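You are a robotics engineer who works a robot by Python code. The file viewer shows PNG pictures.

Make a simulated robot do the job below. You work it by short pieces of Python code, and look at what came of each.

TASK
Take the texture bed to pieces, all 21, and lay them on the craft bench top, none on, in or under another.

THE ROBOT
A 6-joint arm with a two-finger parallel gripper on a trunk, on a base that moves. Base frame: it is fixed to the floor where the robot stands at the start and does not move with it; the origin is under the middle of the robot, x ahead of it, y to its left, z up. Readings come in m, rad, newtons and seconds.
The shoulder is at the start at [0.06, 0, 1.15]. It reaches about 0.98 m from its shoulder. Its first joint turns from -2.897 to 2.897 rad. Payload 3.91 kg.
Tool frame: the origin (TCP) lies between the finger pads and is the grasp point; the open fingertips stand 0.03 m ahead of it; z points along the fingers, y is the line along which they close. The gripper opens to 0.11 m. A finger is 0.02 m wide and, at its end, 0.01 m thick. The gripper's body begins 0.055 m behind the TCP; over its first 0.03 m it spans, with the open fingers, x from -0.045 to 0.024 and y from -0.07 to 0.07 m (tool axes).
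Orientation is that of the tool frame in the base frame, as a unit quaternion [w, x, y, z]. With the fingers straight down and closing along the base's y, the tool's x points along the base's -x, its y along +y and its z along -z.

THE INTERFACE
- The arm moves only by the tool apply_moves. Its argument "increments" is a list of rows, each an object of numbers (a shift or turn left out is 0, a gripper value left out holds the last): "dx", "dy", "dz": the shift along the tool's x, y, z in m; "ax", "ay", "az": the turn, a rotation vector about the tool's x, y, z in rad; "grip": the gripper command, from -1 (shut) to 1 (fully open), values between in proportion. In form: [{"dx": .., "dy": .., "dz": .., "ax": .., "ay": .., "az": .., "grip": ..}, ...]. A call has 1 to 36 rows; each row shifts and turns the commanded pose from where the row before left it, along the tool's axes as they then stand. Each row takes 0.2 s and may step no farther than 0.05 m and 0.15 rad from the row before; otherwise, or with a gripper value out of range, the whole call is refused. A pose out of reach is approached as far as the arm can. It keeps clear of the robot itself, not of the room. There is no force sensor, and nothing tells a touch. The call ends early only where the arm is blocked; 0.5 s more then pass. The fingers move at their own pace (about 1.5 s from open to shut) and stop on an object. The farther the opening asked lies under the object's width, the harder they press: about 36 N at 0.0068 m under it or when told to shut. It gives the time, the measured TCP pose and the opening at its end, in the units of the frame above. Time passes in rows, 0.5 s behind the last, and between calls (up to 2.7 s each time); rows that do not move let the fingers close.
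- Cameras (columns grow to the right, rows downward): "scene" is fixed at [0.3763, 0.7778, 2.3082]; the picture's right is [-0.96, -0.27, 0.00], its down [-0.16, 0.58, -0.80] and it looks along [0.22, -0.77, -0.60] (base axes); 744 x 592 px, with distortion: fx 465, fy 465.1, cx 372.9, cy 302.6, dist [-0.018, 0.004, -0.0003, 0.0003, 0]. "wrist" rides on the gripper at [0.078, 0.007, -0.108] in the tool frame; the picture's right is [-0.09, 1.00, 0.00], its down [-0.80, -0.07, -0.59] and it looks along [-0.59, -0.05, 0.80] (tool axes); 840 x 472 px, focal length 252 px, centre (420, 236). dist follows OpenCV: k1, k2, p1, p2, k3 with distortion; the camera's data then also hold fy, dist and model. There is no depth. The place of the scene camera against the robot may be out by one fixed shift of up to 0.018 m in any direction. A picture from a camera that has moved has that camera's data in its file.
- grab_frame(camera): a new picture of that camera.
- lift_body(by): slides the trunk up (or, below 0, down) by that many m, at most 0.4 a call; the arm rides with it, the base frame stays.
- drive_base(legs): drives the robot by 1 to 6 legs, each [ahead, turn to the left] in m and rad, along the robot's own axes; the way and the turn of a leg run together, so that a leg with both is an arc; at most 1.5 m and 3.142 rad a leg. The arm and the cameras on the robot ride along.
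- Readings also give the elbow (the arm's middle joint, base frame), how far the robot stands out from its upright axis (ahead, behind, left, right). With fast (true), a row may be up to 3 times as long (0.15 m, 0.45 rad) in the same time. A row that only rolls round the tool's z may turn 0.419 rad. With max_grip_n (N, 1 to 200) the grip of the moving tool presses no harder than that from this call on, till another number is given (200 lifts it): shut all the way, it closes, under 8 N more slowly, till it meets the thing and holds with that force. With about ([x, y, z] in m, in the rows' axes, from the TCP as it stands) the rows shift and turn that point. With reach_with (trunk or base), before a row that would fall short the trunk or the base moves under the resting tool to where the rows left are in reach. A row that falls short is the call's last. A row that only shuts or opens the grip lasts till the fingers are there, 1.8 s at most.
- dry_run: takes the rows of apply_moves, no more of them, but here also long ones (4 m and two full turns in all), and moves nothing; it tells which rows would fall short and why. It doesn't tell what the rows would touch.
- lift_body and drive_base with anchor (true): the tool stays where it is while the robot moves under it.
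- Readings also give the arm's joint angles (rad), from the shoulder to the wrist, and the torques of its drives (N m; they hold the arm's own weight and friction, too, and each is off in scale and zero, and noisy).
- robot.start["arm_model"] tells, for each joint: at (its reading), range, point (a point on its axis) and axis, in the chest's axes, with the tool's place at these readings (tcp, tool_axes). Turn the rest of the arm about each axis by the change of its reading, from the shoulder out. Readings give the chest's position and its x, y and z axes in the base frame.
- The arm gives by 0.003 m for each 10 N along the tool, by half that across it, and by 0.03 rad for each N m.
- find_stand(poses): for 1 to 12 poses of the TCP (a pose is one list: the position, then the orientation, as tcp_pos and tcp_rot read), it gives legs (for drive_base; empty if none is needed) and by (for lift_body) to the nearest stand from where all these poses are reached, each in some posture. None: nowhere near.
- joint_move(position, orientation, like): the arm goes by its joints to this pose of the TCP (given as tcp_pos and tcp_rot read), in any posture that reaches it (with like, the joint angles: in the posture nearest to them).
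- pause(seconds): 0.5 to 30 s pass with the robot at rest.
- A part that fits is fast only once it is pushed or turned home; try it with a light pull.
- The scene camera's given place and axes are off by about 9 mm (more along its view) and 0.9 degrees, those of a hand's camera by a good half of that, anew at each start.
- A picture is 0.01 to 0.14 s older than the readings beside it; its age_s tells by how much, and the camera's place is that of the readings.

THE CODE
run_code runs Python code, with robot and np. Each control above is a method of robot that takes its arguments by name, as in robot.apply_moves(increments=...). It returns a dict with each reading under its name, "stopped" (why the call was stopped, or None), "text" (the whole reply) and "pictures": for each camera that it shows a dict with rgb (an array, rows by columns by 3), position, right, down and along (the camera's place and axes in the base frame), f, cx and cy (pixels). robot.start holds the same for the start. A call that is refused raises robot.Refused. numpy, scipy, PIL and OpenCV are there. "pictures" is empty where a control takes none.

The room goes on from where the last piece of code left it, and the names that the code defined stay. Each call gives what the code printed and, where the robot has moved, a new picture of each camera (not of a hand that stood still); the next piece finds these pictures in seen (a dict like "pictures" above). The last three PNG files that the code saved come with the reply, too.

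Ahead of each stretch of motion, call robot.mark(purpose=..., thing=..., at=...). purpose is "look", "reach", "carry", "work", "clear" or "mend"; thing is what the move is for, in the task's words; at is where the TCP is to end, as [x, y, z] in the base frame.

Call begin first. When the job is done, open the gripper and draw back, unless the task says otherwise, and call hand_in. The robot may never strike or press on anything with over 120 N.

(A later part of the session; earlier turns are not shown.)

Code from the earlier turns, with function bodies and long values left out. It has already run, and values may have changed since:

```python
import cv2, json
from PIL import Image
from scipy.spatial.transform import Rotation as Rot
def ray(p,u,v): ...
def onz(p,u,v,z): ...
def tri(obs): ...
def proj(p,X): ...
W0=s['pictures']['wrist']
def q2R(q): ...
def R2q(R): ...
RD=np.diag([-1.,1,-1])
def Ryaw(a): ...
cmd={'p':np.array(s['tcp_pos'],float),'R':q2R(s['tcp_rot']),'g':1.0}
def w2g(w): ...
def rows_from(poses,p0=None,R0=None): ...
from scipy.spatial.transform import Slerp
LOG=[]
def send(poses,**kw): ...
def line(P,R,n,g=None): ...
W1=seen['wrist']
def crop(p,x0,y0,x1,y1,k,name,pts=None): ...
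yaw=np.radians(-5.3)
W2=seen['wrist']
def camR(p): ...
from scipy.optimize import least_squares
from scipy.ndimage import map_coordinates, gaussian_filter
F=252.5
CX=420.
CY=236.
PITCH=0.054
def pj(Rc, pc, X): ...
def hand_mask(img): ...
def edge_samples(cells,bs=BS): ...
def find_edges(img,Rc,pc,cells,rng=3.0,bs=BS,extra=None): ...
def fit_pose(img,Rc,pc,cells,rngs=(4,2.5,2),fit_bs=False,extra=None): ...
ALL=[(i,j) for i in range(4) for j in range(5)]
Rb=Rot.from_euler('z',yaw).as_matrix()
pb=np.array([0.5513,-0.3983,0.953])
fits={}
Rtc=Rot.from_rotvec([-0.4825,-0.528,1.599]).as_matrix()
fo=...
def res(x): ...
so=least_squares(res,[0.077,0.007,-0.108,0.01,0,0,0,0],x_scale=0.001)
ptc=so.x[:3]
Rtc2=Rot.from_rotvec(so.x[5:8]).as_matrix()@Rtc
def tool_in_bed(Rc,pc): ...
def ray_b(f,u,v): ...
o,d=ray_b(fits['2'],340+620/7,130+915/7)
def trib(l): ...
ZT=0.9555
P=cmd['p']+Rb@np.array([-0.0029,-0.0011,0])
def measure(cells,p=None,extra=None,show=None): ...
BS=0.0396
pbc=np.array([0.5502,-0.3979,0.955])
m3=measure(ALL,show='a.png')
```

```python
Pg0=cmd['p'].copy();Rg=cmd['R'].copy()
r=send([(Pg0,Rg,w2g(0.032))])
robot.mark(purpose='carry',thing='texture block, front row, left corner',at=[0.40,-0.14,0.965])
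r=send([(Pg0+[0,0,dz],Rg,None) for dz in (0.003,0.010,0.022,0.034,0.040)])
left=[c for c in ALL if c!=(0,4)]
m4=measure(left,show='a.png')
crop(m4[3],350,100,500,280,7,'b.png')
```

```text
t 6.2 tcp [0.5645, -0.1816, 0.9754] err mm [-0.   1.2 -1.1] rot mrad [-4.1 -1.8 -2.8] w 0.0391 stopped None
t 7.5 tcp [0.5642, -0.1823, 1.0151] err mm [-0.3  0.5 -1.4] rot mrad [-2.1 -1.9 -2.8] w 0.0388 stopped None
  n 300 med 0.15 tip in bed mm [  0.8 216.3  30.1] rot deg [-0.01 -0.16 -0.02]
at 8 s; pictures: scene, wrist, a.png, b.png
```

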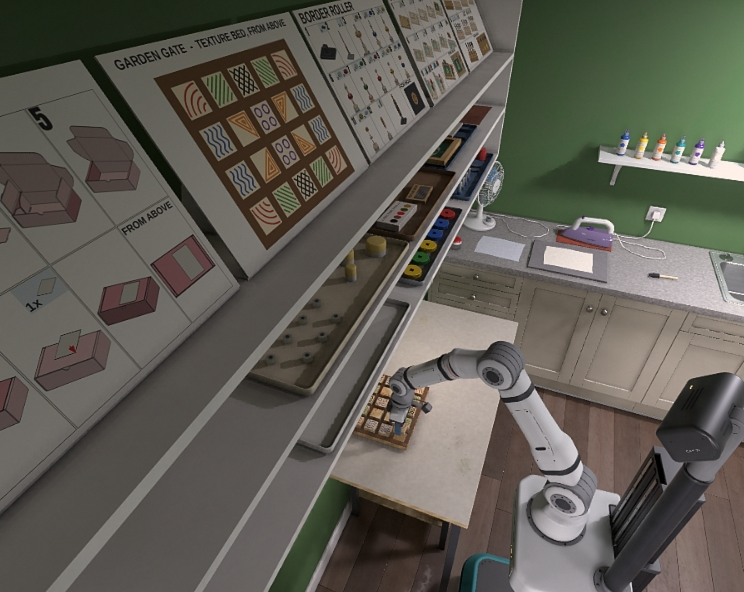

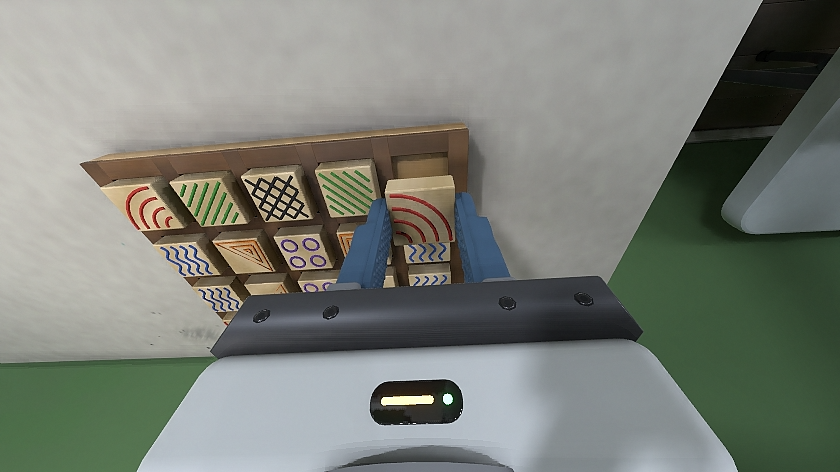

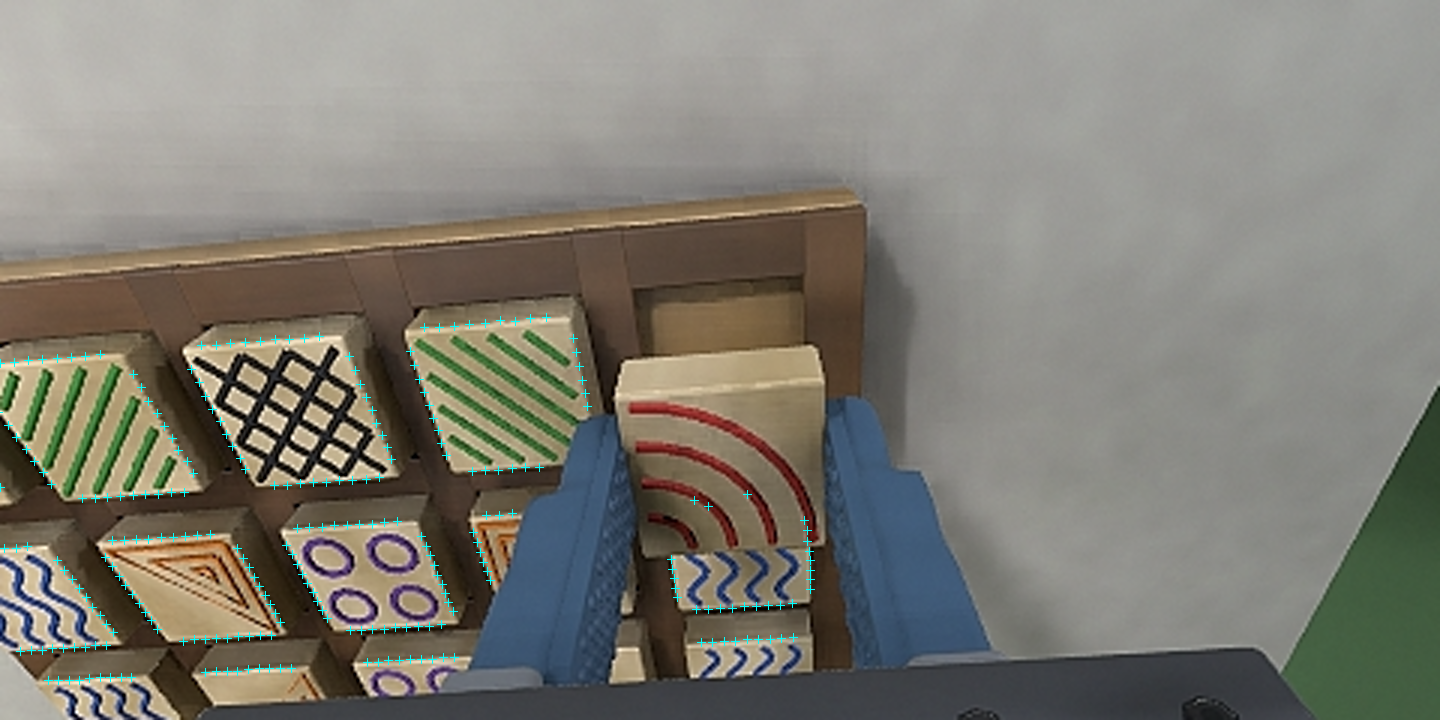

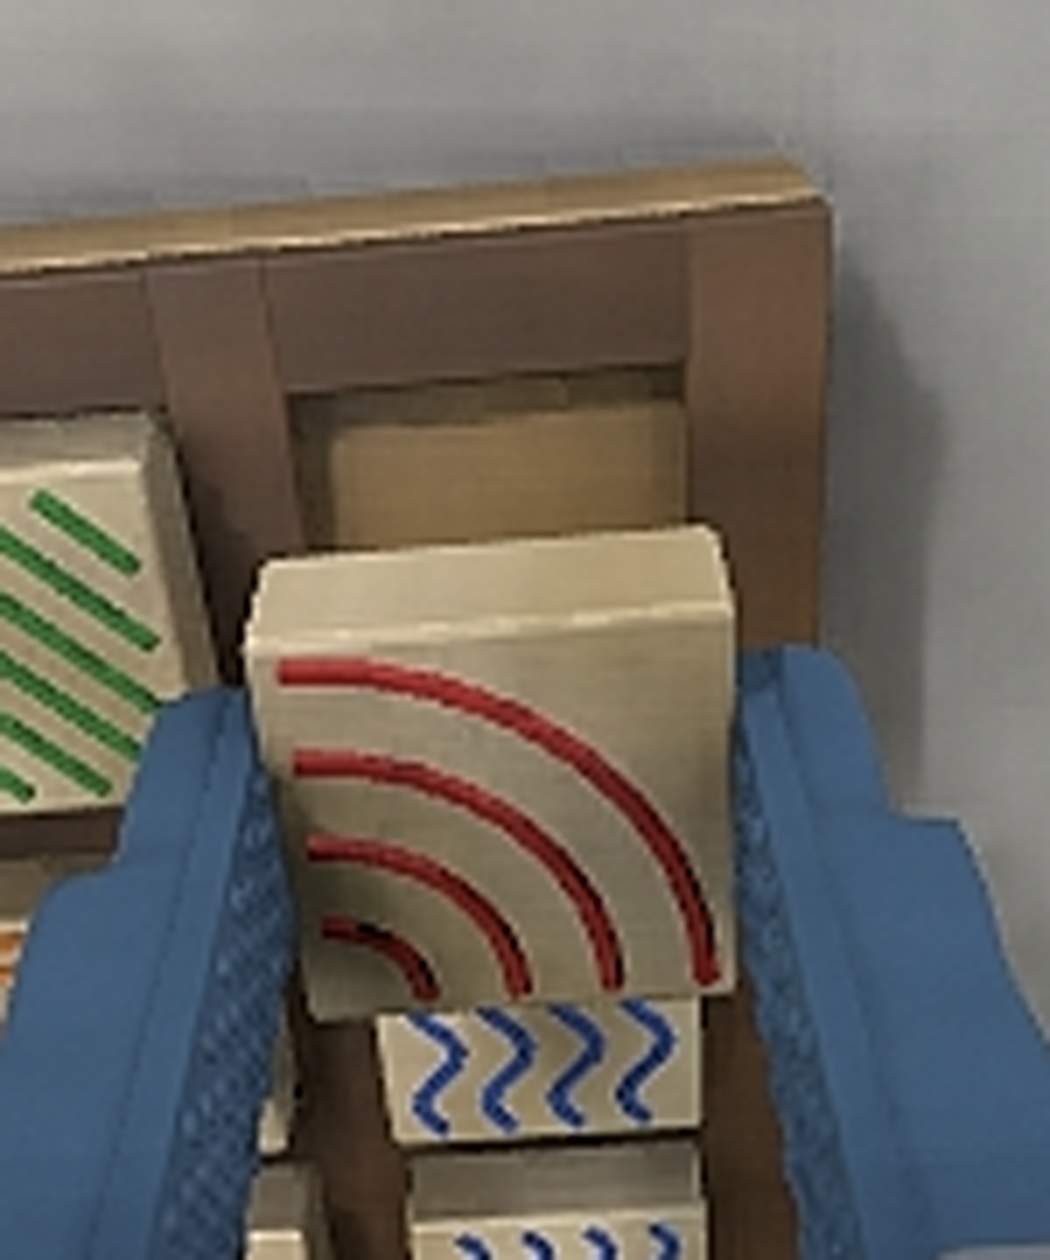

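```python
f4=m4[2];p4=m4[3]
for nm,(X,Y) in {'top':(490,622),'bottom':(485,541)}.items():
    o,d=ray_b(f4,350+X/7,100+Y/7);print(nm,o+d*((0.001-0.020)-o[0])/d[0])
o,d=ray_b(f4,350+500/7,100+224/7);T=o+d*(-0.012-o[2])/d[2];print('bed top edge',T)
o,d=ray_b(f4,350+500/7,100+184/7);print('bed foot',o+d*(T[0]-o[0])/d[0])
# bench level by photo consistency
def ortho(p,f,z,xs,ys):
    X=np.stack(np.meshgrid(xs,ys,indexing='ij')+[np.full((len(xs),len(ys)),z)] if isinstance(np.meshgrid(xs,ys),list) else list(np.meshgrid(xs,ys,indexing='ij'))+[np.full((len(xs),len(ys)),z)],-1)
    uv=pj(f[0],f[1],X.reshape(-1,3))-.5
    return np.stack([map_coordinates(p['rgb'][...,k].astype(float),[uv[:,1],uv[:,0]],order=1) for k in range(3)],-1).reshape(len(xs),len(ys),3)
xs=np.arange(-0.09,0.05,0.001);ys=np.arange(-0.25,-0.07,0.001)
for z in np.arange(-0.040,-0.020,0.002):
    a_=ortho(W1,fits['1'],z,xs,ys).mean(2);b_=ortho(m3[3],m3[2],z,xs,ys).mean(2);c_=ortho(W2,fits['2'],z,xs,ys).mean(2)
    hp=lambda a:gaussian_filter(a,1.5)-gaussian_filter(a,8)
    print(round(z,3),np.corrcoef(hp(a_).ravel(),hp(b_).ravel())[0,1],np.corrcoef(hp(a_).ravel(),hp(c_).ravel())[0,1])
crop(p4,70,140,170,220,10,'a.png')
crop(m3[3],0,160,100,240,10,'b.png')
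```

```text
top [-0.019   0.2167  0.0406]
bottom [-0.019   0.2162  0.0248]
bed top edge [-0.0356  0.2189 -0.012 ]
bed foot [-0.0356  0.2189 -0.0276]
-0.04 0.015660017518345754 0.039238730954629736
-0.038 -0.00895450833882951 0.03785341475288643
-0.036 -0.01410411795171786 0.043125841978514996
-0.034 -0.03037793619327123 0.05864530822323135
-0.032 -0.055022863562444395 0.07002372154690875
-0.03 -0.06642427284117249 0.07346481183227657
-0.028 -0.07886081700315799 0.07169863460098921
-0.026 -0.08675049097919368 0.06513137528692152
-0.024 -0.08763995708605564 0.05647407048703781
-0.022 -0.08609441310139784 0.046545580166226196
at 8 s; pictures: a.png, b.png
```

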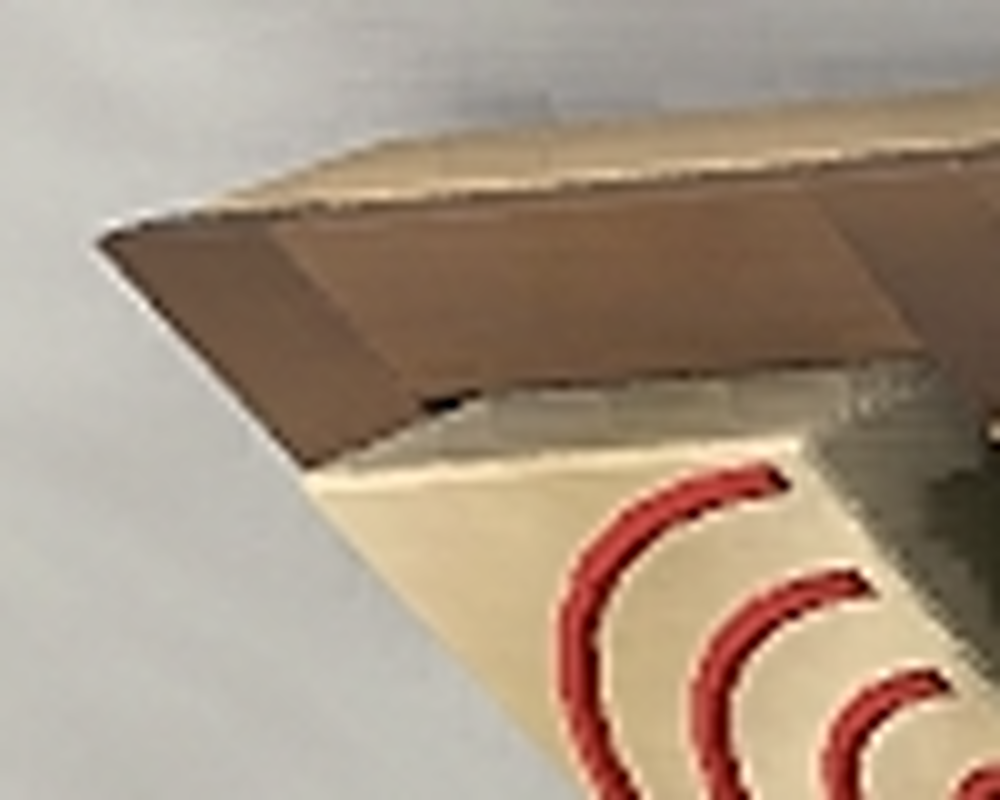

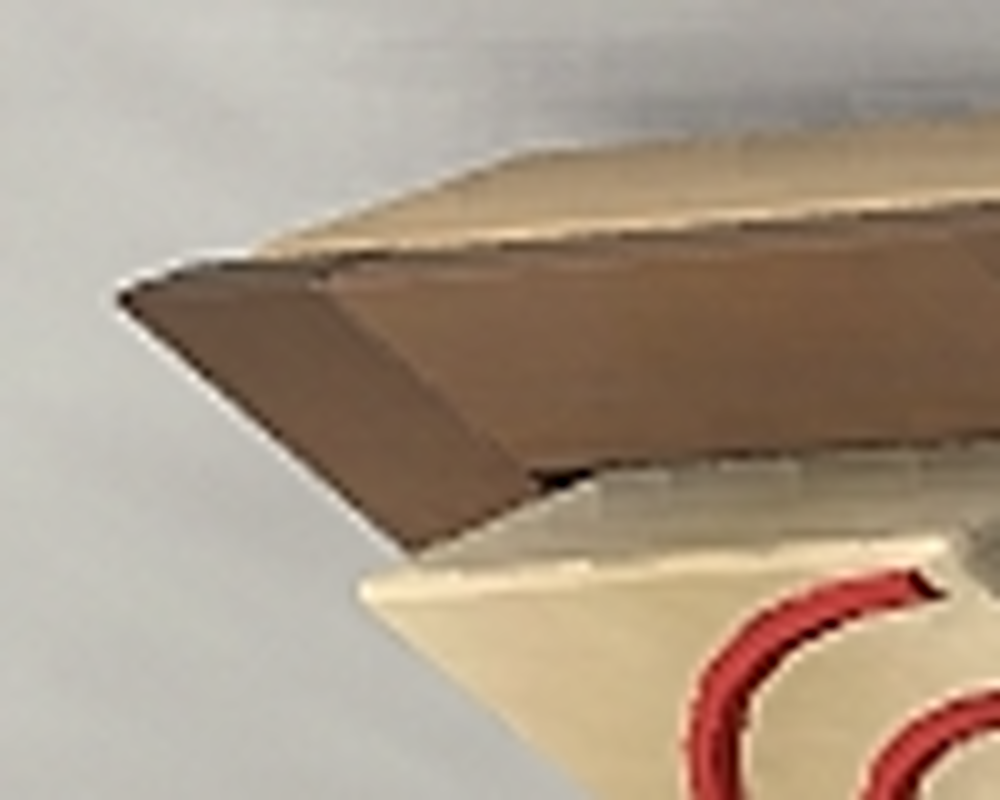

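```python
print('foot',trib([(f4,108.5,154.2),(m3[2],52.2,175.3),(fits['1'],303.4,144.4),(fits['2'],113.3,152.7)]))
def speck(p,u,v,r=6):
    u=int(u);v=int(v);a=p['rgb'][v-r:v+r+1,u-r:u+r+1,0].astype(float);d=np.clip(np.median(a)-a,0,None);d=np.clip(d-0.4*d.max(),0,None)
    yy,xx=np.mgrid[-r:r+1,-r:r+1];return u+.5+(d*xx).sum()/d.sum(),v+.5+(d*yy).sum()/d.sum(),d.max()
a1=speck(W1,282,216);a2=speck(W2,126,242);X=trib([(fits['1'],*a1[:2]),(fits['2'],*a2[:2])]);print(a1,a2,X)
l=[(fits['1'],*a1[:2]),(fits['2'],*a2[:2])]
for p,f in ((p4,f4),(m3[3],m3[2])):
    uv=pj(*f,X)[0];a=speck(p,*uv);print(uv,a);l.append((f,*a[:2]))
print(trib(l))
ZB=0.924
pb=Pg0-Rb@np.array([-0.0002,0.2163,0]);pb[2]=ZT
Rb=Rot.from_euler('z',np.radians(-5.2)).as_matrix();pb=Pg0-Rb@np.array([-0.0002,0.2163,0]);pb[2]=ZT
print('pb',pb)
print('bench corners in bed frame',[Rb.T@(onz(W0,u,v,ZB)-pb) for u,v in [(680,156),(76,144)]],[Rb.T@(onz(W1,u,v,ZB)-pb) for u,v in [(803,1),(640,278),(93,328),(0,266)]])
for x in (-0.21,-0.15,-0.09):
    for y in (-0.15,0.0,0.15,0.22,0.29,0.35):
        P=pb+Rb@np.array([x,y,0.005]);t=robot.dry_run(increments=rows_from([(P,Rg,None)]))['text']
        print(x,y,P,t[:110])
```

```text
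foot [-0.0342 -0.0352 -0.034 ]
(np.float64(282.0042735042735), np.float64(216.33760683760684), np.float64(35.4)) (np.float64(126.65686274509804), np.float64(242.48039215686273), np.float64(30.599999999999998)) [ 0.0558 -0.1008 -0.0361]
[123.1812 244.4348] (np.float64(123.0709219858156), np.float64(244.17730496453902), np.float64(26.4))
[ 83.4633 272.1172] (np.float64(83.56976744186046), np.float64(271.98837209302326), np.float64(21.0))
[ 0.0558 -0.1009 -0.0362]
pb [ 0.5451 -0.3982  0.9555]
bench corners in bed frame [array([-0.2831,  0.4226, -0.0315]), array([-0.3014, -0.5646, -0.0315])] [array([-0.1003,  0.4228, -0.0315]), array([ 0.2257,  0.4223, -0.0315]), array([ 0.2649, -0.5655, -0.0315]), array([ 0.1016, -0.568 , -0.0315])]
-0.21 -0.15 [ 0.3224 -0.5285  0.9605] every row is in reach
-0.21 0.0 [ 0.336  -0.3792  0.9605] every row is in reach
-0.21 0.15 [ 0.3496 -0.2298  0.9605] every row is in reach
-0.21 0.22 [ 0.3559 -0.1601  0.9605] every row is in reach
-0.21 0.29 [ 0.3623 -0.0903  0.9605] every row is in reach
-0.21 0.35 [ 0.3677 -0.0306  0.9605] every row is in reach
-0.15 -0.15 [ 0.3822 -0.534   0.9605] every row is in reach
-0.15 0.0 [ 0.3958 -0.3846  0.9605] every row is in reach
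-0.15 0.15 [ 0.4094 -0.2352  0.9605] every row is in reach
-0.15 0.22 [ 0.4157 -0.1655  0.9605] every row is in reach
-0.15 0.29 [ 0.422  -0.0958  0.9605] every row is in reach
-0.15 0.35 [ 0.4275 -0.036   0.9605] every row is in reach
-0.09 -0.15 [ 0.4419 -0.5394  0.9605] every row is in reach
-0.09 0.0 [ 0.4555 -0.39    0.9605] every row is in reach
-0.09 0.15 [ 0.4691 -0.2406  0.9605] every row is in reach
-0.09 0.22 [ 0.4754 -0.1709  0.9605] every row is in reach
-0.09 0.29 [ 0.4818 -0.1012  0.9605] every row is in reach
-0.09 0.35 [ 0.4872 -0.0415  0.9605] every row is in reach
at 8 s; pictures: scene, wrist
```

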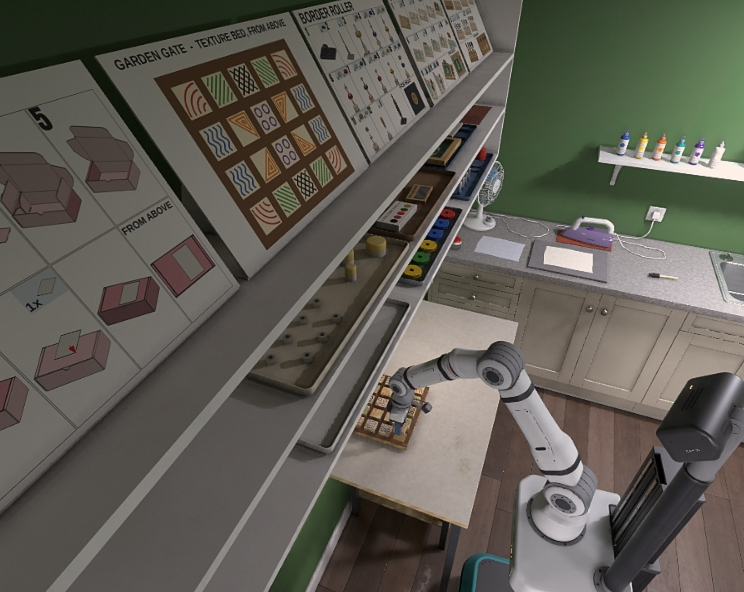

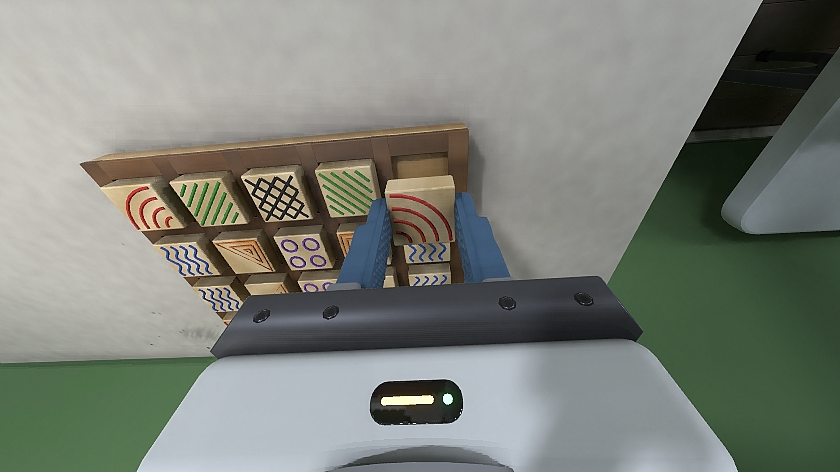

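```python
from scipy.optimize import linear_sum_assignment
slots=[(x,-0.102+0.07*k) for x in(-0.21,-0.15,-0.09) for k in range(7)]
slots.remove((-0.21,-0.102+0.07*6))
order=[(0,4),(0,3),(0,2),(0,1),(0,0),(1,0),(1,1),(1,2),(1,3),(1,4),(2,4),(2,3),(2,2),(2,1),(2,0),(3,0),(3,1),(3,2),(3,3),(3,4)]
Cst=np.array([[(i*PITCH-x)**2+(j*PITCH-y)**2 for x,y in slots] for i,j in order])
_,asg=linear_sum_assignment(Cst);SL={c:slots[k] for c,k in zip(order,asg)};print({k:tuple(np.round(v,3)) for k,v in SL.items()})
pb0=pb.copy();Rb0=Rb.copy();ZG=Pg0[2];ZP=ZG-0.0188
def slotP(c):
    P=pb0+Rb0@np.array([*SL[c],0]);P[2]=ZP;return P
def ss(t): t=np.clip(t,0,1);return t*t*(3-2*t)
def trap(t,a=0.35):
    t=float(np.clip(t,0,1));v=1/(1-a)
    return v*t*t/(2*a) if t<a else (1-v*(1-t)**2/(2*a) if t>1-a else v*(t-a/2))
def arc(P1,ztop,Tup,t0,Tdn,tl,R1=None,g=None,tg=0.0):
    # rise for Tup, start across at t0, sink for Tdn, ending tl after the way across has ended
    P0=cmd['p'].copy();R0=cmd['R'];R1=R0 if R1 is None else R1;sl=Slerp([0,1],Rot.from_matrix([R0,R1]))
    D=np.linalg.norm((P1-P0)[:2]);Th=max(1.0,D/0.235/0.65)
    n=int(np.ceil((t0+Th+tl)/0.2-1e-6));T=n*0.2;Th=T-t0-tl;out=[]
    for i in range(1,n+1):
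        t=i*0.2;u=trap((t-t0)/Th);P=P0+(P1-P0)*u
        P[2]=P0[2]+(ztop-P0[2])*ss(t/Tup)+(P1[2]-ztop)*ss((t-(T-Tdn))/Tdn)
        out.append((P,sl(u).as_matrix(),g if t>=tg else None))
    return out
NAME={0:'front row',1:'second row',2:'third row',3:'back row'}
def nm(c): return 'texture block, %s, no. %d from the left'%(NAME[c[0]],5-c[1])
S=slotP((0,4))
robot.mark(purpose='carry',thing=nm((0,4)),at=[float(v) for v in S])
path=arc(S,cmd['p'][2],0.2,0.0,1.2,0.6);print(np.array([p[0] for p in path]))
r=send(path)
```

```text
{(0, 4): (np.float64(-0.21), np.float64(0.248)), (0, 3): (np.float64(-0.21), np.float64(0.178)), (0, 2): (np.float64(-0.21), np.float64(0.108)), (0, 1): (np.float64(-0.21), np.float64(0.038)), (0, 0): (np.float64(-0.21), np.float64(-0.032)), (1, 0): (np.float64(-0.21), np.float64(-0.102)), (1, 1): (np.float64(-0.15), np.float64(0.038)), (1, 2): (np.float64(-0.15), np.float64(0.108)), (1, 3): (np.float64(-0.15), np.float64(0.178)), (1, 4): (np.float64(-0.15), np.float64(0.318)), (2, 4): (np.float64(-0.15), np.float64(0.248)), (2, 3): (np.float64(-0.09), np.float64(0.178)), (2, 2): (np.float64(-0.09), np.float64(0.038)), (2, 1): (np.float64(-0.15), np.float64(-0.032)), (2, 0): (np.float64(-0.15), np.float64(-0.102)), (3, 0): (np.float64(-0.09), np.float64(-0.102)), (3, 1): (np.float64(-0.09), np.float64(-0.032)), (3, 2): (np.float64(-0.09), np.float64(0.108)), (3, 3): (np.float64(-0.09), np.float64(0.248)), (3, 4): (np.float64(-0.09), np.float64(0.318))}
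[[ 0.5553 -0.1805  1.0165]
 [ 0.5276 -0.1737  1.0165]
 [ 0.4842 -0.163   1.0165]
 [ 0.4389 -0.1519  1.0165]
 [ 0.3955 -0.1412  1.0121]
 [ 0.3677 -0.1344  1.0013]
 [ 0.3585 -0.1322  0.9871]
 [ 0.3585 -0.1322  0.9729]
 [ 0.3585 -0.1322  0.9621]
 [ 0.3585 -0.1322  0.9577]]
t 9.9 tcp [0.3584, -0.1339, 0.957] err mm [-0.1 -1.7 -0.7] rot mrad [ 2.2  3.9 -0.8] w 0.0388 stopped None
at 10 s; pictures: scene, wrist
```

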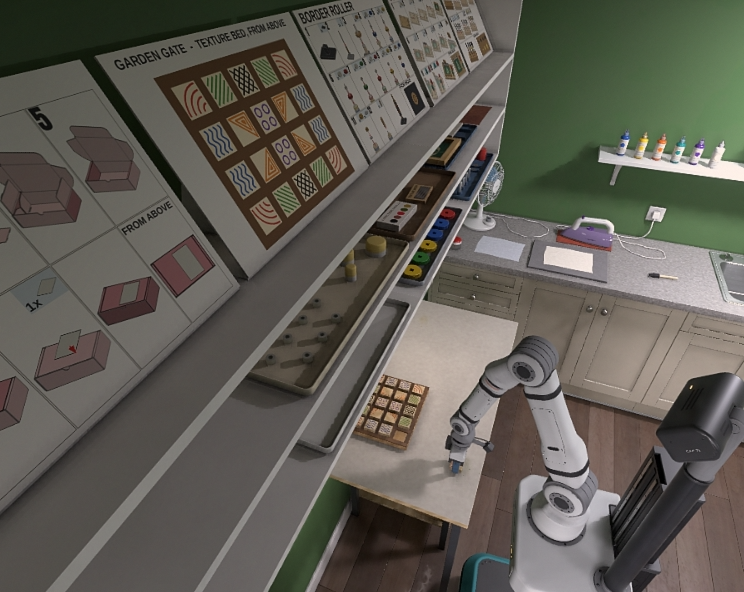

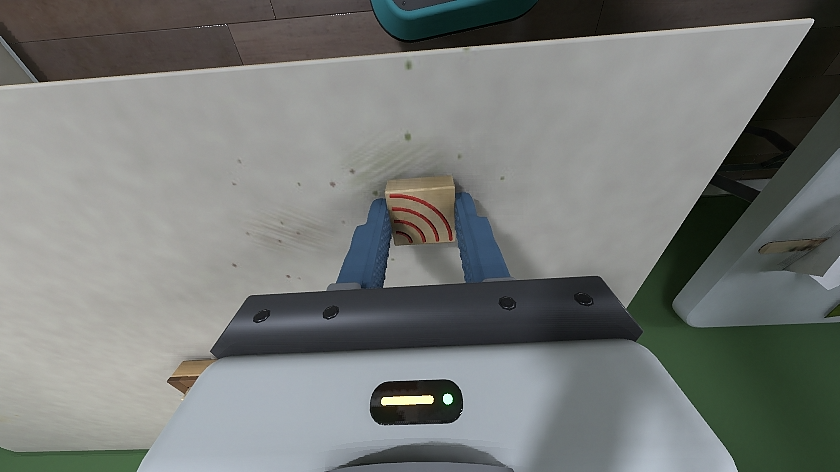

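```python
Wa=seen['wrist']
left=[c for c in ALL if c!=(0,4)]
def release(c):
    robot.mark(purpose='clear',thing=nm(c),at=[float(v) for v in cmd['p']])
    return send([(cmd['p'],cmd['R'],w2g(0.049))])
def cellP(c,z):
    P=pb+Rb@np.array([c[0]*PITCH,c[1]*PITCH,0]);P[2]=z;return P
ZH=ZT+0.03+0.018
def reach(c):
    robot.mark(purpose='reach',thing=nm(c),at=[float(v) for v in cellP(c,ZG)])
    return send(arc(cellP(c,ZH),ZH+0.008,1.0,0.4,0.8,0.1,g=w2g(0.044),tg=0.8))
release((0,4))
Wb=robot.grab_frame(camera='wrist')['pictures']['wrist']
Image.fromarray(np.hstack([cv2.resize(p['rgb'][165:260,370:470],None,fx=7,fy=7,interpolation=cv2.INTER_CUBIC) for p in (Wa,Wb)])).save('b.png')
reach((0,3))
m=measure(left,show='a.png')
```

```text
t 10.4 tcp [0.3584, -0.1339, 0.9568] err mm [-0.1 -1.7 -0.9] rot mrad [ 2.2  3.9 -0.8] w 0.049 stopped None
t 12.8 tcp [0.5624, -0.2378, 1.002] err mm [ 2.6 -1.  -1.5] rot mrad [ 2.2  3.9 -0.8] w 0.0439 stopped None
  n 260 med 0.18 tip in bed mm [  1.6 162.   16.9] rot deg [ 0.16  0.21 -0.07]
at 13 s; pictures: scene, wrist, b.png, a.png
```

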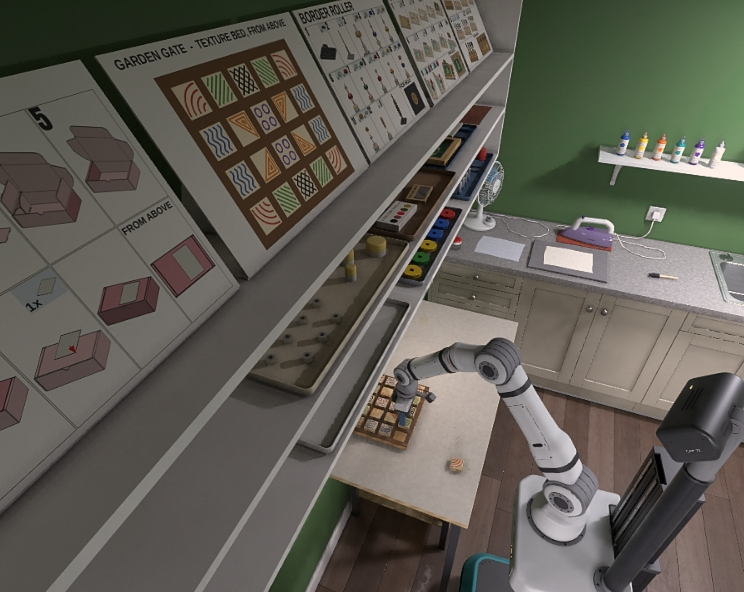

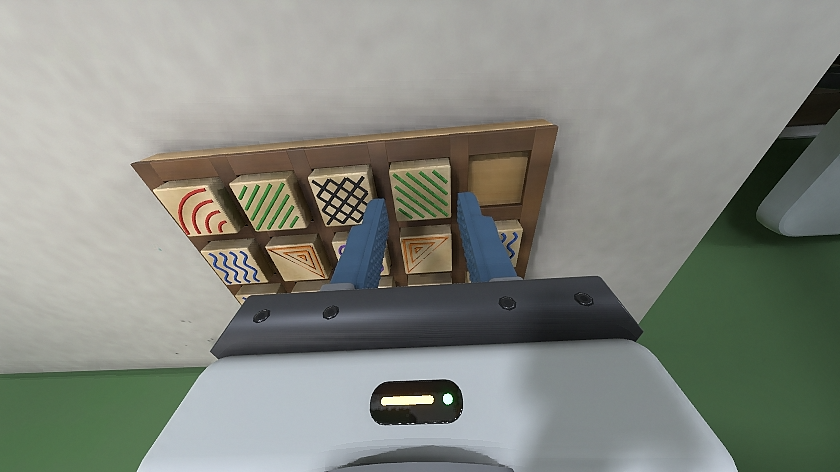

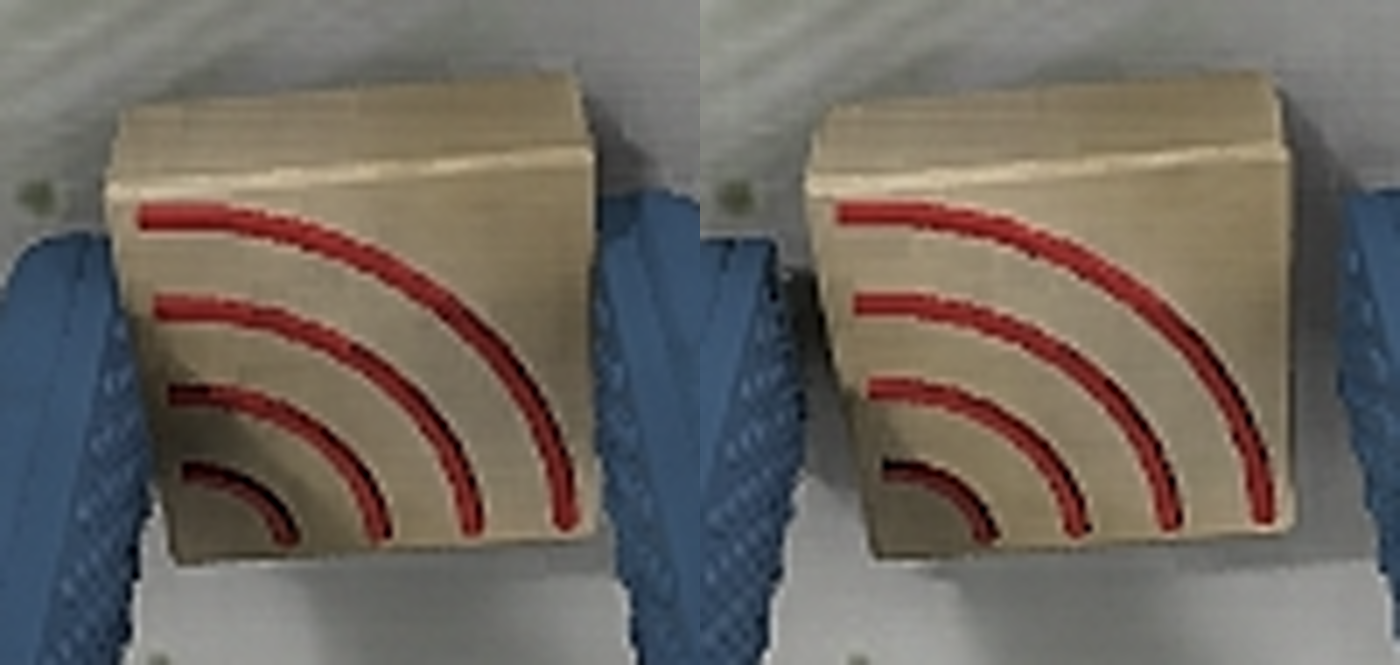

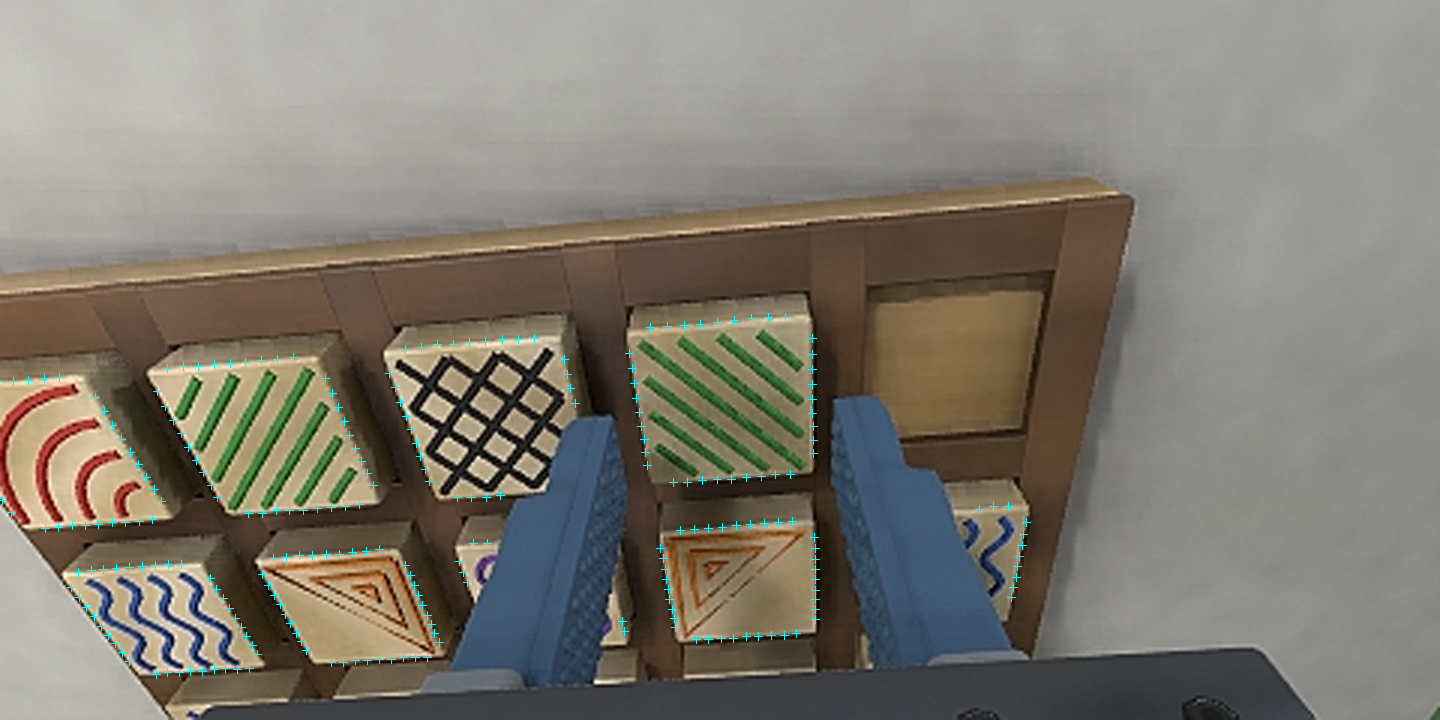

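```python
def measure2(cells,show=None):
    p=robot.grab_frame(camera='wrist')['pictures']['wrist']
    Rc0=Rb.T@cmd['R']@Rtc2;pc0=Rb.T@(cmd['p']+cmd['R']@ptc-pb)+[0,0,-0.001]
    x=np.zeros(6)
    def pose(x):
        Rd=Rot.from_rotvec(x[:3]).as_matrix();return Rd@Rc0,pc0+x[3:]
    for rng in (5,3,2):
        obs=find_edges(p['rgb'],*pose(x),cells,rng,BS)
        X=np.array([o[0]+o[1]*BS/2 for o in obs]);U=np.array([o[2] for o in obs]);NN=np.array([o[3] for o in obs])
        def res(x):
            e=((pj(*pose(x),X)-U)*NN).sum(1)/0.4
            e=np.sign(e)*np.sqrt(2*(np.sqrt(1+e*e)-1))
            return np.r_[e,x[:2]/0.003,x[2]/0.01,x[3:5]/0.005,x[5]/0.0008]
        x=least_squares(res,x,x_scale=[.01]*3+[.001]*3).x
    med=float(np.median(np.abs(((pj(*pose(x),X)-U)*NN).sum(1))))
    Rt,pt=tool_in_bed(*pose(x));tip=pt+Rt[:,2]*0.03
    rot=np.degrees(Rot.from_matrix(Rt@RD.T).as_rotvec())
    if show: crop(p,240,110,600,300,3,show,[o[2]-.5 for o in obs])
    return dict(tip=tip,rot=rot,n=len(obs),med=med,obs=obs,p=p,f=pose(x))
def chk(r,lo=None,hi=None):
    if r['stopped']: raise RuntimeError('stopped: %s'%r['stopped'])
    if np.linalg.norm(np.array(r['tcp_pos'])-cmd['p'])>0.005: raise RuntimeError('off pose')
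    if lo is not None and not lo<=r['grip_width']<=hi: raise RuntimeError('width %s'%r['grip_width'])
def pick_place(c,show=None):
    global pb
    m=measure2(left,show);e=m['tip'][:2]-np.array(c)*PITCH
    own=sum(o[4]==c for o in m['obs'])
    print(c,'err mm',np.round(e*1000,1),'z',round(m['tip'][2]*1000,1),'rot',np.round(m['rot'],2),'n',m['n'],'own',own,'med %.2f'%m['med'])
    if abs(e[1])>0.003 or abs(e[0])>0.005 or own<14 or m['med']>0.35 or abs(m['rot'][2])>2: raise RuntimeError('check the picture')
    P0=cmd['p'].copy();G=P0-Rb@np.array([e[0],e[1],0]);G[2]=ZG;R=cmd['R']
    pb=pb-0.3*Rb@np.array([e[0],e[1],0])
    poses=[]
    for a,b in ((0.7,0.22),(1,0.58),(1,0.88),(1,1)):
        P=P0+(G-P0)*a;P[2]=P0[2]+(G[2]-P0[2])*b;poses.append((P,R,None))
    poses+=[(G,R,None),(G,R,w2g(0.032))]
    chk(send(poses),0.037,0.041)
    S=slotP(c)
    robot.mark(purpose='carry',thing=nm(c),at=[float(v) for v in S])
    chk(send(arc(S,ZG+0.036,0.9,0.55,1.2,0.6)),0.037,0.041)
    left.remove(c)
    chk(release(c),0.046,0.052)
def go(n):
    for _ in range(n):
        c=[k for k in order if k in left][0]
        pick_place(c)
        if left: chk(reach([k for k in order if k in left][0]),0.043,0.045)
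go(2)
```

```text
(0, 3) err mm [1.7 0. ] z 16.8 rot [ 0.14  0.17 -0.07] n 260 own 36 med 0.18
t 14.3 tcp [0.5589, -0.2363, 0.975] err mm [ 0.7  0.4 -1.5] rot mrad [ 2.2  3.9 -0.8] w 0.0389 stopped None
t 17.4 tcp [0.3538, -0.2022, 0.9572] err mm [ 1.7 -0.3 -0.5] rot mrad [ 2.2  3.9 -0.8] w 0.0383 stopped None
t 17.9 tcp [0.3538, -0.2026, 0.9576] err mm [ 1.7 -0.7 -0.1] rot mrad [ 2.2  3.9 -0.8] w 0.0489 stopped None
t 20.4 tcp [0.5565, -0.2906, 1.0024] err mm [ 2.1 -0.  -1.1] rot mrad [ 2.2  3.9 -0.8] w 0.0439 stopped None
(0, 2) err mm [0.6 0.1] z 18.0 rot [ 0.22  0.21 -0.02] n 225 own 36 med 0.12
t 22.6 tcp [0.5554, -0.2912, 0.9765] err mm [ 1.6 -0.6  0. ] rot mrad [ 2.3  5.9 -0.8] w 0.0385 stopped None
t 25.5 tcp [0.3464, -0.2724, 0.9576] err mm [ 0.6 -0.8 -0.1] rot mrad [ 2.2  3.9 -0.8] w 0.0385 stopped None
t 26.3 tcp [0.3464, -0.2727, 0.9575] err mm [ 0.6 -1.1 -0.2] rot mrad [ 2.2  3.9 -0.8] w 0.049 stopped None
t 28.7 tcp [0.5506, -0.3448, 1.0031] err mm [ 1.2 -0.4 -0.4] rot mrad [-2.1 -1.9  1.2] w 0.044 stopped None
at 29 s; pictures: scene, wrist
```

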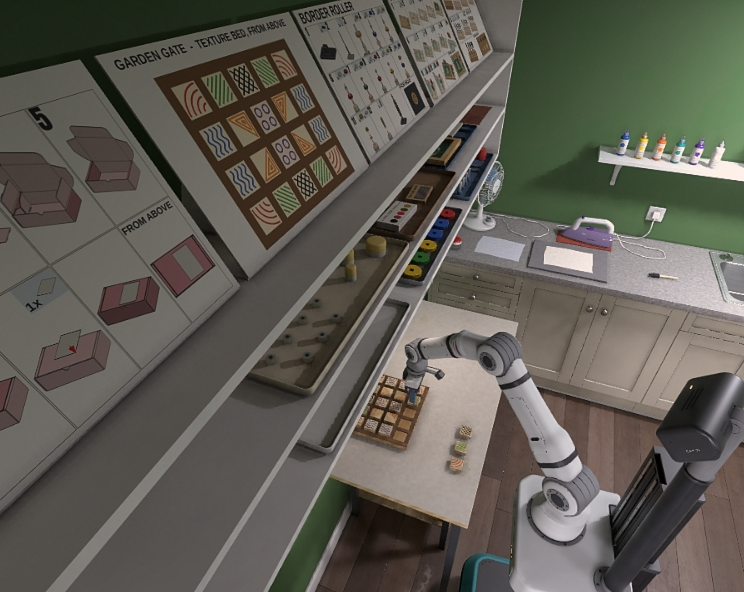

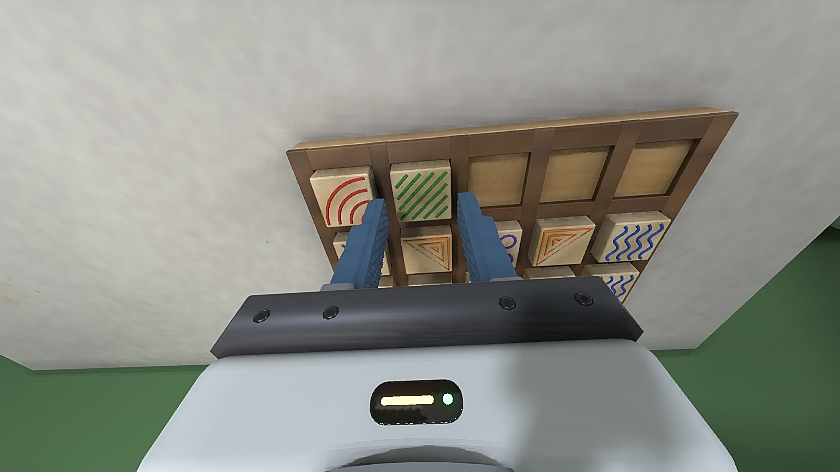

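```python
go(4)
```

```text
(0, 1) err mm [ 0.  -0.3] z 18.1 rot [0.11 0.09 0.02] n 187 own 36 med 0.14
t 30.3 tcp [0.5503, -0.3443, 0.9747] err mm [ 0.9 -0.2 -1.8] rot mrad [-0.1 -2.   1.2] w 0.0387 stopped None
t 33.4 tcp [0.3396, -0.3411, 0.9569] err mm [ 0.2  0.2 -0.8] rot mrad [-0.1 -2.   1.2] w 0.0386 stopped None
t 33.9 tcp [0.3399, -0.341, 0.9567] err mm [ 0.5  0.3 -1. ] rot mrad [-2.1 -1.9  1.2] w 0.049 stopped None
t 36.4 tcp [0.5469, -0.3987, 1.0027] err mm [ 2.4 -0.6 -0.8] rot mrad [-2.   0.1  1.2] w 0.0438 stopped None
(0, 0) err mm [-0.2 -0.5] z 17.8 rot [0.13 0.2  0.05] n 184 own 35 med 0.15
t 38.8 tcp [0.5451, -0.3975, 0.9758] err mm [ 0.4  0.1 -0.7] rot mrad [-2.1 -1.9  1.2] w 0.0389 stopped None
t 41.8 tcp [0.3336, -0.4109, 0.9573] err mm [ 0.5  0.1 -0.4] rot mrad [-2.1 -1.9  1.2] w 0.0389 stopped None
t 42.6 tcp [0.3336, -0.411, 0.9573] err mm [ 0.5  0.  -0.4] rot mrad [-2.1 -1.9  1.2] w 0.049 stopped None
t 45.4 tcp [0.5993, -0.4034, 1.0033] err mm [ 1.  -0.6 -0.2] rot mrad [-2.   0.1  1.2] w 0.0437 stopped None
(1, 0) err mm [-0.9 -0.1] z 17.6 rot [0.02 0.16 0.05] n 312 own 35 med 0.17
t 47.0 tcp [0.6008, -0.4034, 0.9748] err mm [ 1.6 -0.6 -1.7] rot mrad [-2.1 -1.9  1.2] w 0.0388 stopped None
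t 50.7 tcp [0.3276, -0.48, 0.9567] err mm [ 0.8  0.7 -1. ] rot mrad [-2.   0.1  1.2] w 0.0388 stopped None
t 51.4 tcp [0.3275, -0.4802, 0.9564] err mm [ 0.7  0.5 -1.3] rot mrad [-2.1 -1.9  1.2] w 0.049 stopped None
t 54.5 tcp [0.6038, -0.3494, 1.0032] err mm [ 0.3 -0.4 -0.3] rot mrad [-2.   0.1  1.2] w 0.0439 stopped None
(1, 1) err mm [-0.9  0.2] z 18.4 rot [0.01 0.11 0.05] n 258 own 36 med 0.11
t 56.1 tcp [0.6032, -0.349, 0.9768] err mm [-1.2  0.3  0.3] rot mrad [-2.   0.1  1.2] w 0.0388 stopped None
t 59.1 tcp [0.3988, -0.3459, 0.9564] err mm [-0.4  0.8 -1.3] rot mrad [-2.   0.1  1.2] w 0.0387 stopped None
t 59.8 tcp [0.3989, -0.3459, 0.9564] err mm [-0.3  0.8 -1.3] rot mrad [-2.   0.1  1.2] w 0.0491 stopped None
t 62.2 tcp [0.6108, -0.2958, 1.0023] err mm [ 2.2 -0.5 -1.2] rot mrad [-2.   0.1  1.2] w 0.0438 stopped None
at 62 s; pictures: scene, wrist
```

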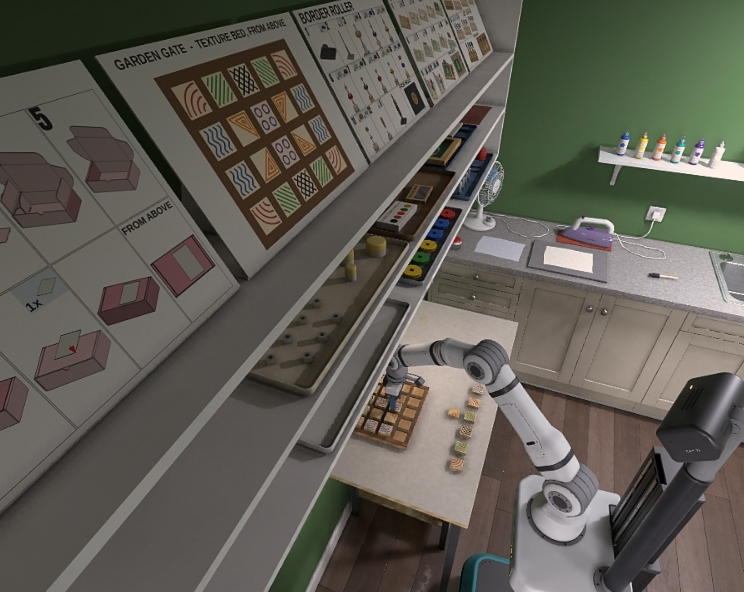

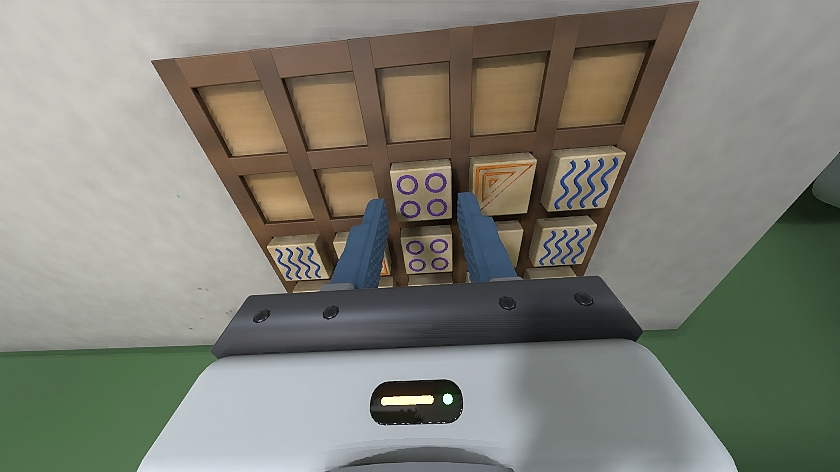

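```python
go(5)
for c in [(2,1),(2,0),(3,0),(3,1),(3,2)]:
    print(c,cellP(c,ZG),robot.dry_run(increments=rows_from([(cellP(c,ZH+0.008),cmd['R'],None),(cellP(c,ZG),cmd['R'],None)]))['text'][:200])
print(LOG[-1]['text'])
```

```text
(1, 2) err mm [ 0.7 -0.5] z 17.3 rot [-0.02  0.13  0.06] n 225 own 35 med 0.12
t 63.8 tcp [0.6094, -0.2947, 0.9762] err mm [ 1.4  0.1 -0.3] rot mrad [-2.   0.1  1.2] w 0.0388 stopped None
t 66.8 tcp [0.406, -0.277, 0.9556] err mm [ 0.5  0.  -2.1] rot mrad [-2.   0.1  1.2] w 0.0387 stopped None
t 67.6 tcp [0.4063, -0.2771, 0.9553] err mm [ 0.8 -0.1 -2.4] rot mrad [-2.   0.1  1.2] w 0.049 stopped None
t 70.1 tcp [0.6147, -0.2411, 1.0008] err mm [ 1.4  0.3 -2.7] rot mrad [-3.8  4.2 -0.8] w 0.0437 stopped None
(1, 3) err mm [1.2 0.6] z 16.6 rot [-0.09  0.19  0.03] n 187 own 36 med 0.14
t 71.7 tcp [0.6143, -0.2409, 0.9764] err mm [ 2.2  0.9 -0.1] rot mrad [-3.9  2.2 -0.8] w 0.039 stopped None
t 74.6 tcp [0.4128, -0.2065, 0.9558] err mm [ 0.9  0.8 -1.9] rot mrad [-3.8  4.2 -0.8] w 0.0389 stopped None
t 75.4 tcp [0.413, -0.2066, 0.9557] err mm [ 1.1  0.7 -2. ] rot mrad [-3.8  4.2 -0.8] w 0.0489 stopped None
t 77.7 tcp [0.6179, -0.1877, 1.0023] err mm [ 0.1  0.  -1.2] rot mrad [-1.9  2.1 -0.8] w 0.0439 stopped None
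(1, 4) err mm [ 1. -0.] z 16.8 rot [-0.01  0.02 -0.05] n 181 own 36 med 0.17
t 79.3 tcp [0.6193, -0.1871, 0.9755] err mm [ 2.4  0.6 -1. ] rot mrad [-2.   0.1  1.2] w 0.0389 stopped None
t 82.4 tcp [0.4257, -0.0675, 0.9567] err mm [ 1.1  0.4 -1. ] rot mrad [-2.   0.1  1.2] w 0.0389 stopped None
t 83.2 tcp [0.4256, -0.0673, 0.9565] err mm [ 1.   0.6 -1.2] rot mrad [-2.   0.1  1.2] w 0.049 stopped None
t 85.9 tcp [0.6725, -0.1944, 1.0018] err mm [ 1.2 -1.8 -1.7] rot mrad [-1.9  2.1  1.2] w 0.0435 stopped None
(2, 4) err mm [ 1.2 -0.8] z 16.9 rot [ 0.02  0.11 -0.06] n 305 own 36 med 0.16
t 87.4 tcp [0.6718, -0.1912, 0.9742] err mm [ 1.6  0.5 -2.3] rot mrad [-2.   0.1  1.2] w 0.0387 stopped None
t 90.9 tcp [0.4195, -0.1369, 0.9571] err mm [ 1.3  0.7 -0.6] rot mrad [-2.   0.1  1.2] w 0.0384 stopped None
t 91.4 tcp [0.4199, -0.1369, 0.9573] err mm [ 1.7  0.7 -0.4] rot mrad [-2.   0.1  1.2] w 0.0487 stopped None
t 94.1 tcp [0.6669, -0.246, 1.0025] err mm [ 0.8  0.1 -1. ] rot mrad [-2.   0.1  1.2] w 0.0439 stopped None
(2, 3) err mm [-0.6 -0.2] z 17.7 rot [-0.03  0.06 -0.07] n 255 own 35 med 0.16
t 95.7 tcp [0.6676, -0.2462, 0.9754] err mm [ 0.9 -0.3 -1.1] rot mrad [-2.1 -1.9  1.2] w 0.039 stopped None
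t 98.8 tcp [0.4718, -0.2114, 0.9575] err mm [ 0.2  1.4 -0.2] rot mrad [-2.1 -1.9  1.2] w 0.039 stopped None
t 99.3 tcp [0.4723, -0.2114, 0.9572] err mm [ 0.7  1.4 -0.5] rot mrad [-2.1 -1.9  1.2] w 0.0491 stopped None
t 101.7 tcp [0.6615, -0.2991, 1.0034] err mm [ 0.1  0.7 -0.1] rot mrad [-1.9  2.1  1.2] w 0.0443 stopped None
(2, 1) [ 0.6565 -0.3536  0.9765] every row is in reach
(2, 0) [ 0.6516 -0.4074  0.9765] every row is in reach
(3, 0) [ 0.7054 -0.4123  0.9765] every row is in reach
(3, 1) [ 0.7103 -0.3585  0.9765] every row is in reach
(3, 2) [ 0.7152 -0.3047  0.9765] every row is in reach
clock: 101.7
tcp_pos: [0.6615, -0.2991, 1.0034]
tcp_rot: [-0.001, 0.043, 0.999, -0.001]
grip_width: 0.0443
joint angles: [0.461, 0.901, 0.0, 1.218, -0.003, 1.025, -0.37]
joint torques: [-1.61, -28.5, -0.63, -8.92, -0.12, -0.08, 0.26]
elbow: [0.364, -0.1487, 1.3681]
joints allow a turn about the tool's z of: [3.316, -2.618]
trunk travel left (down, up): [-0.575, 0.035]
robot x, y, heading: [-0.0004, -0.0004, 0.003]
stands out: [0.718, 0.26, 0.263, 0.357]
chest position: [0.0003, -0.0009, 1.1505]
chest axes: [[1.0, 0.0001, -0.0001], [-0.0001, 1.0, 0.0], [0.0001, 0.0, 1.0]]
at 102 s; pictures: scene, wrist
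```

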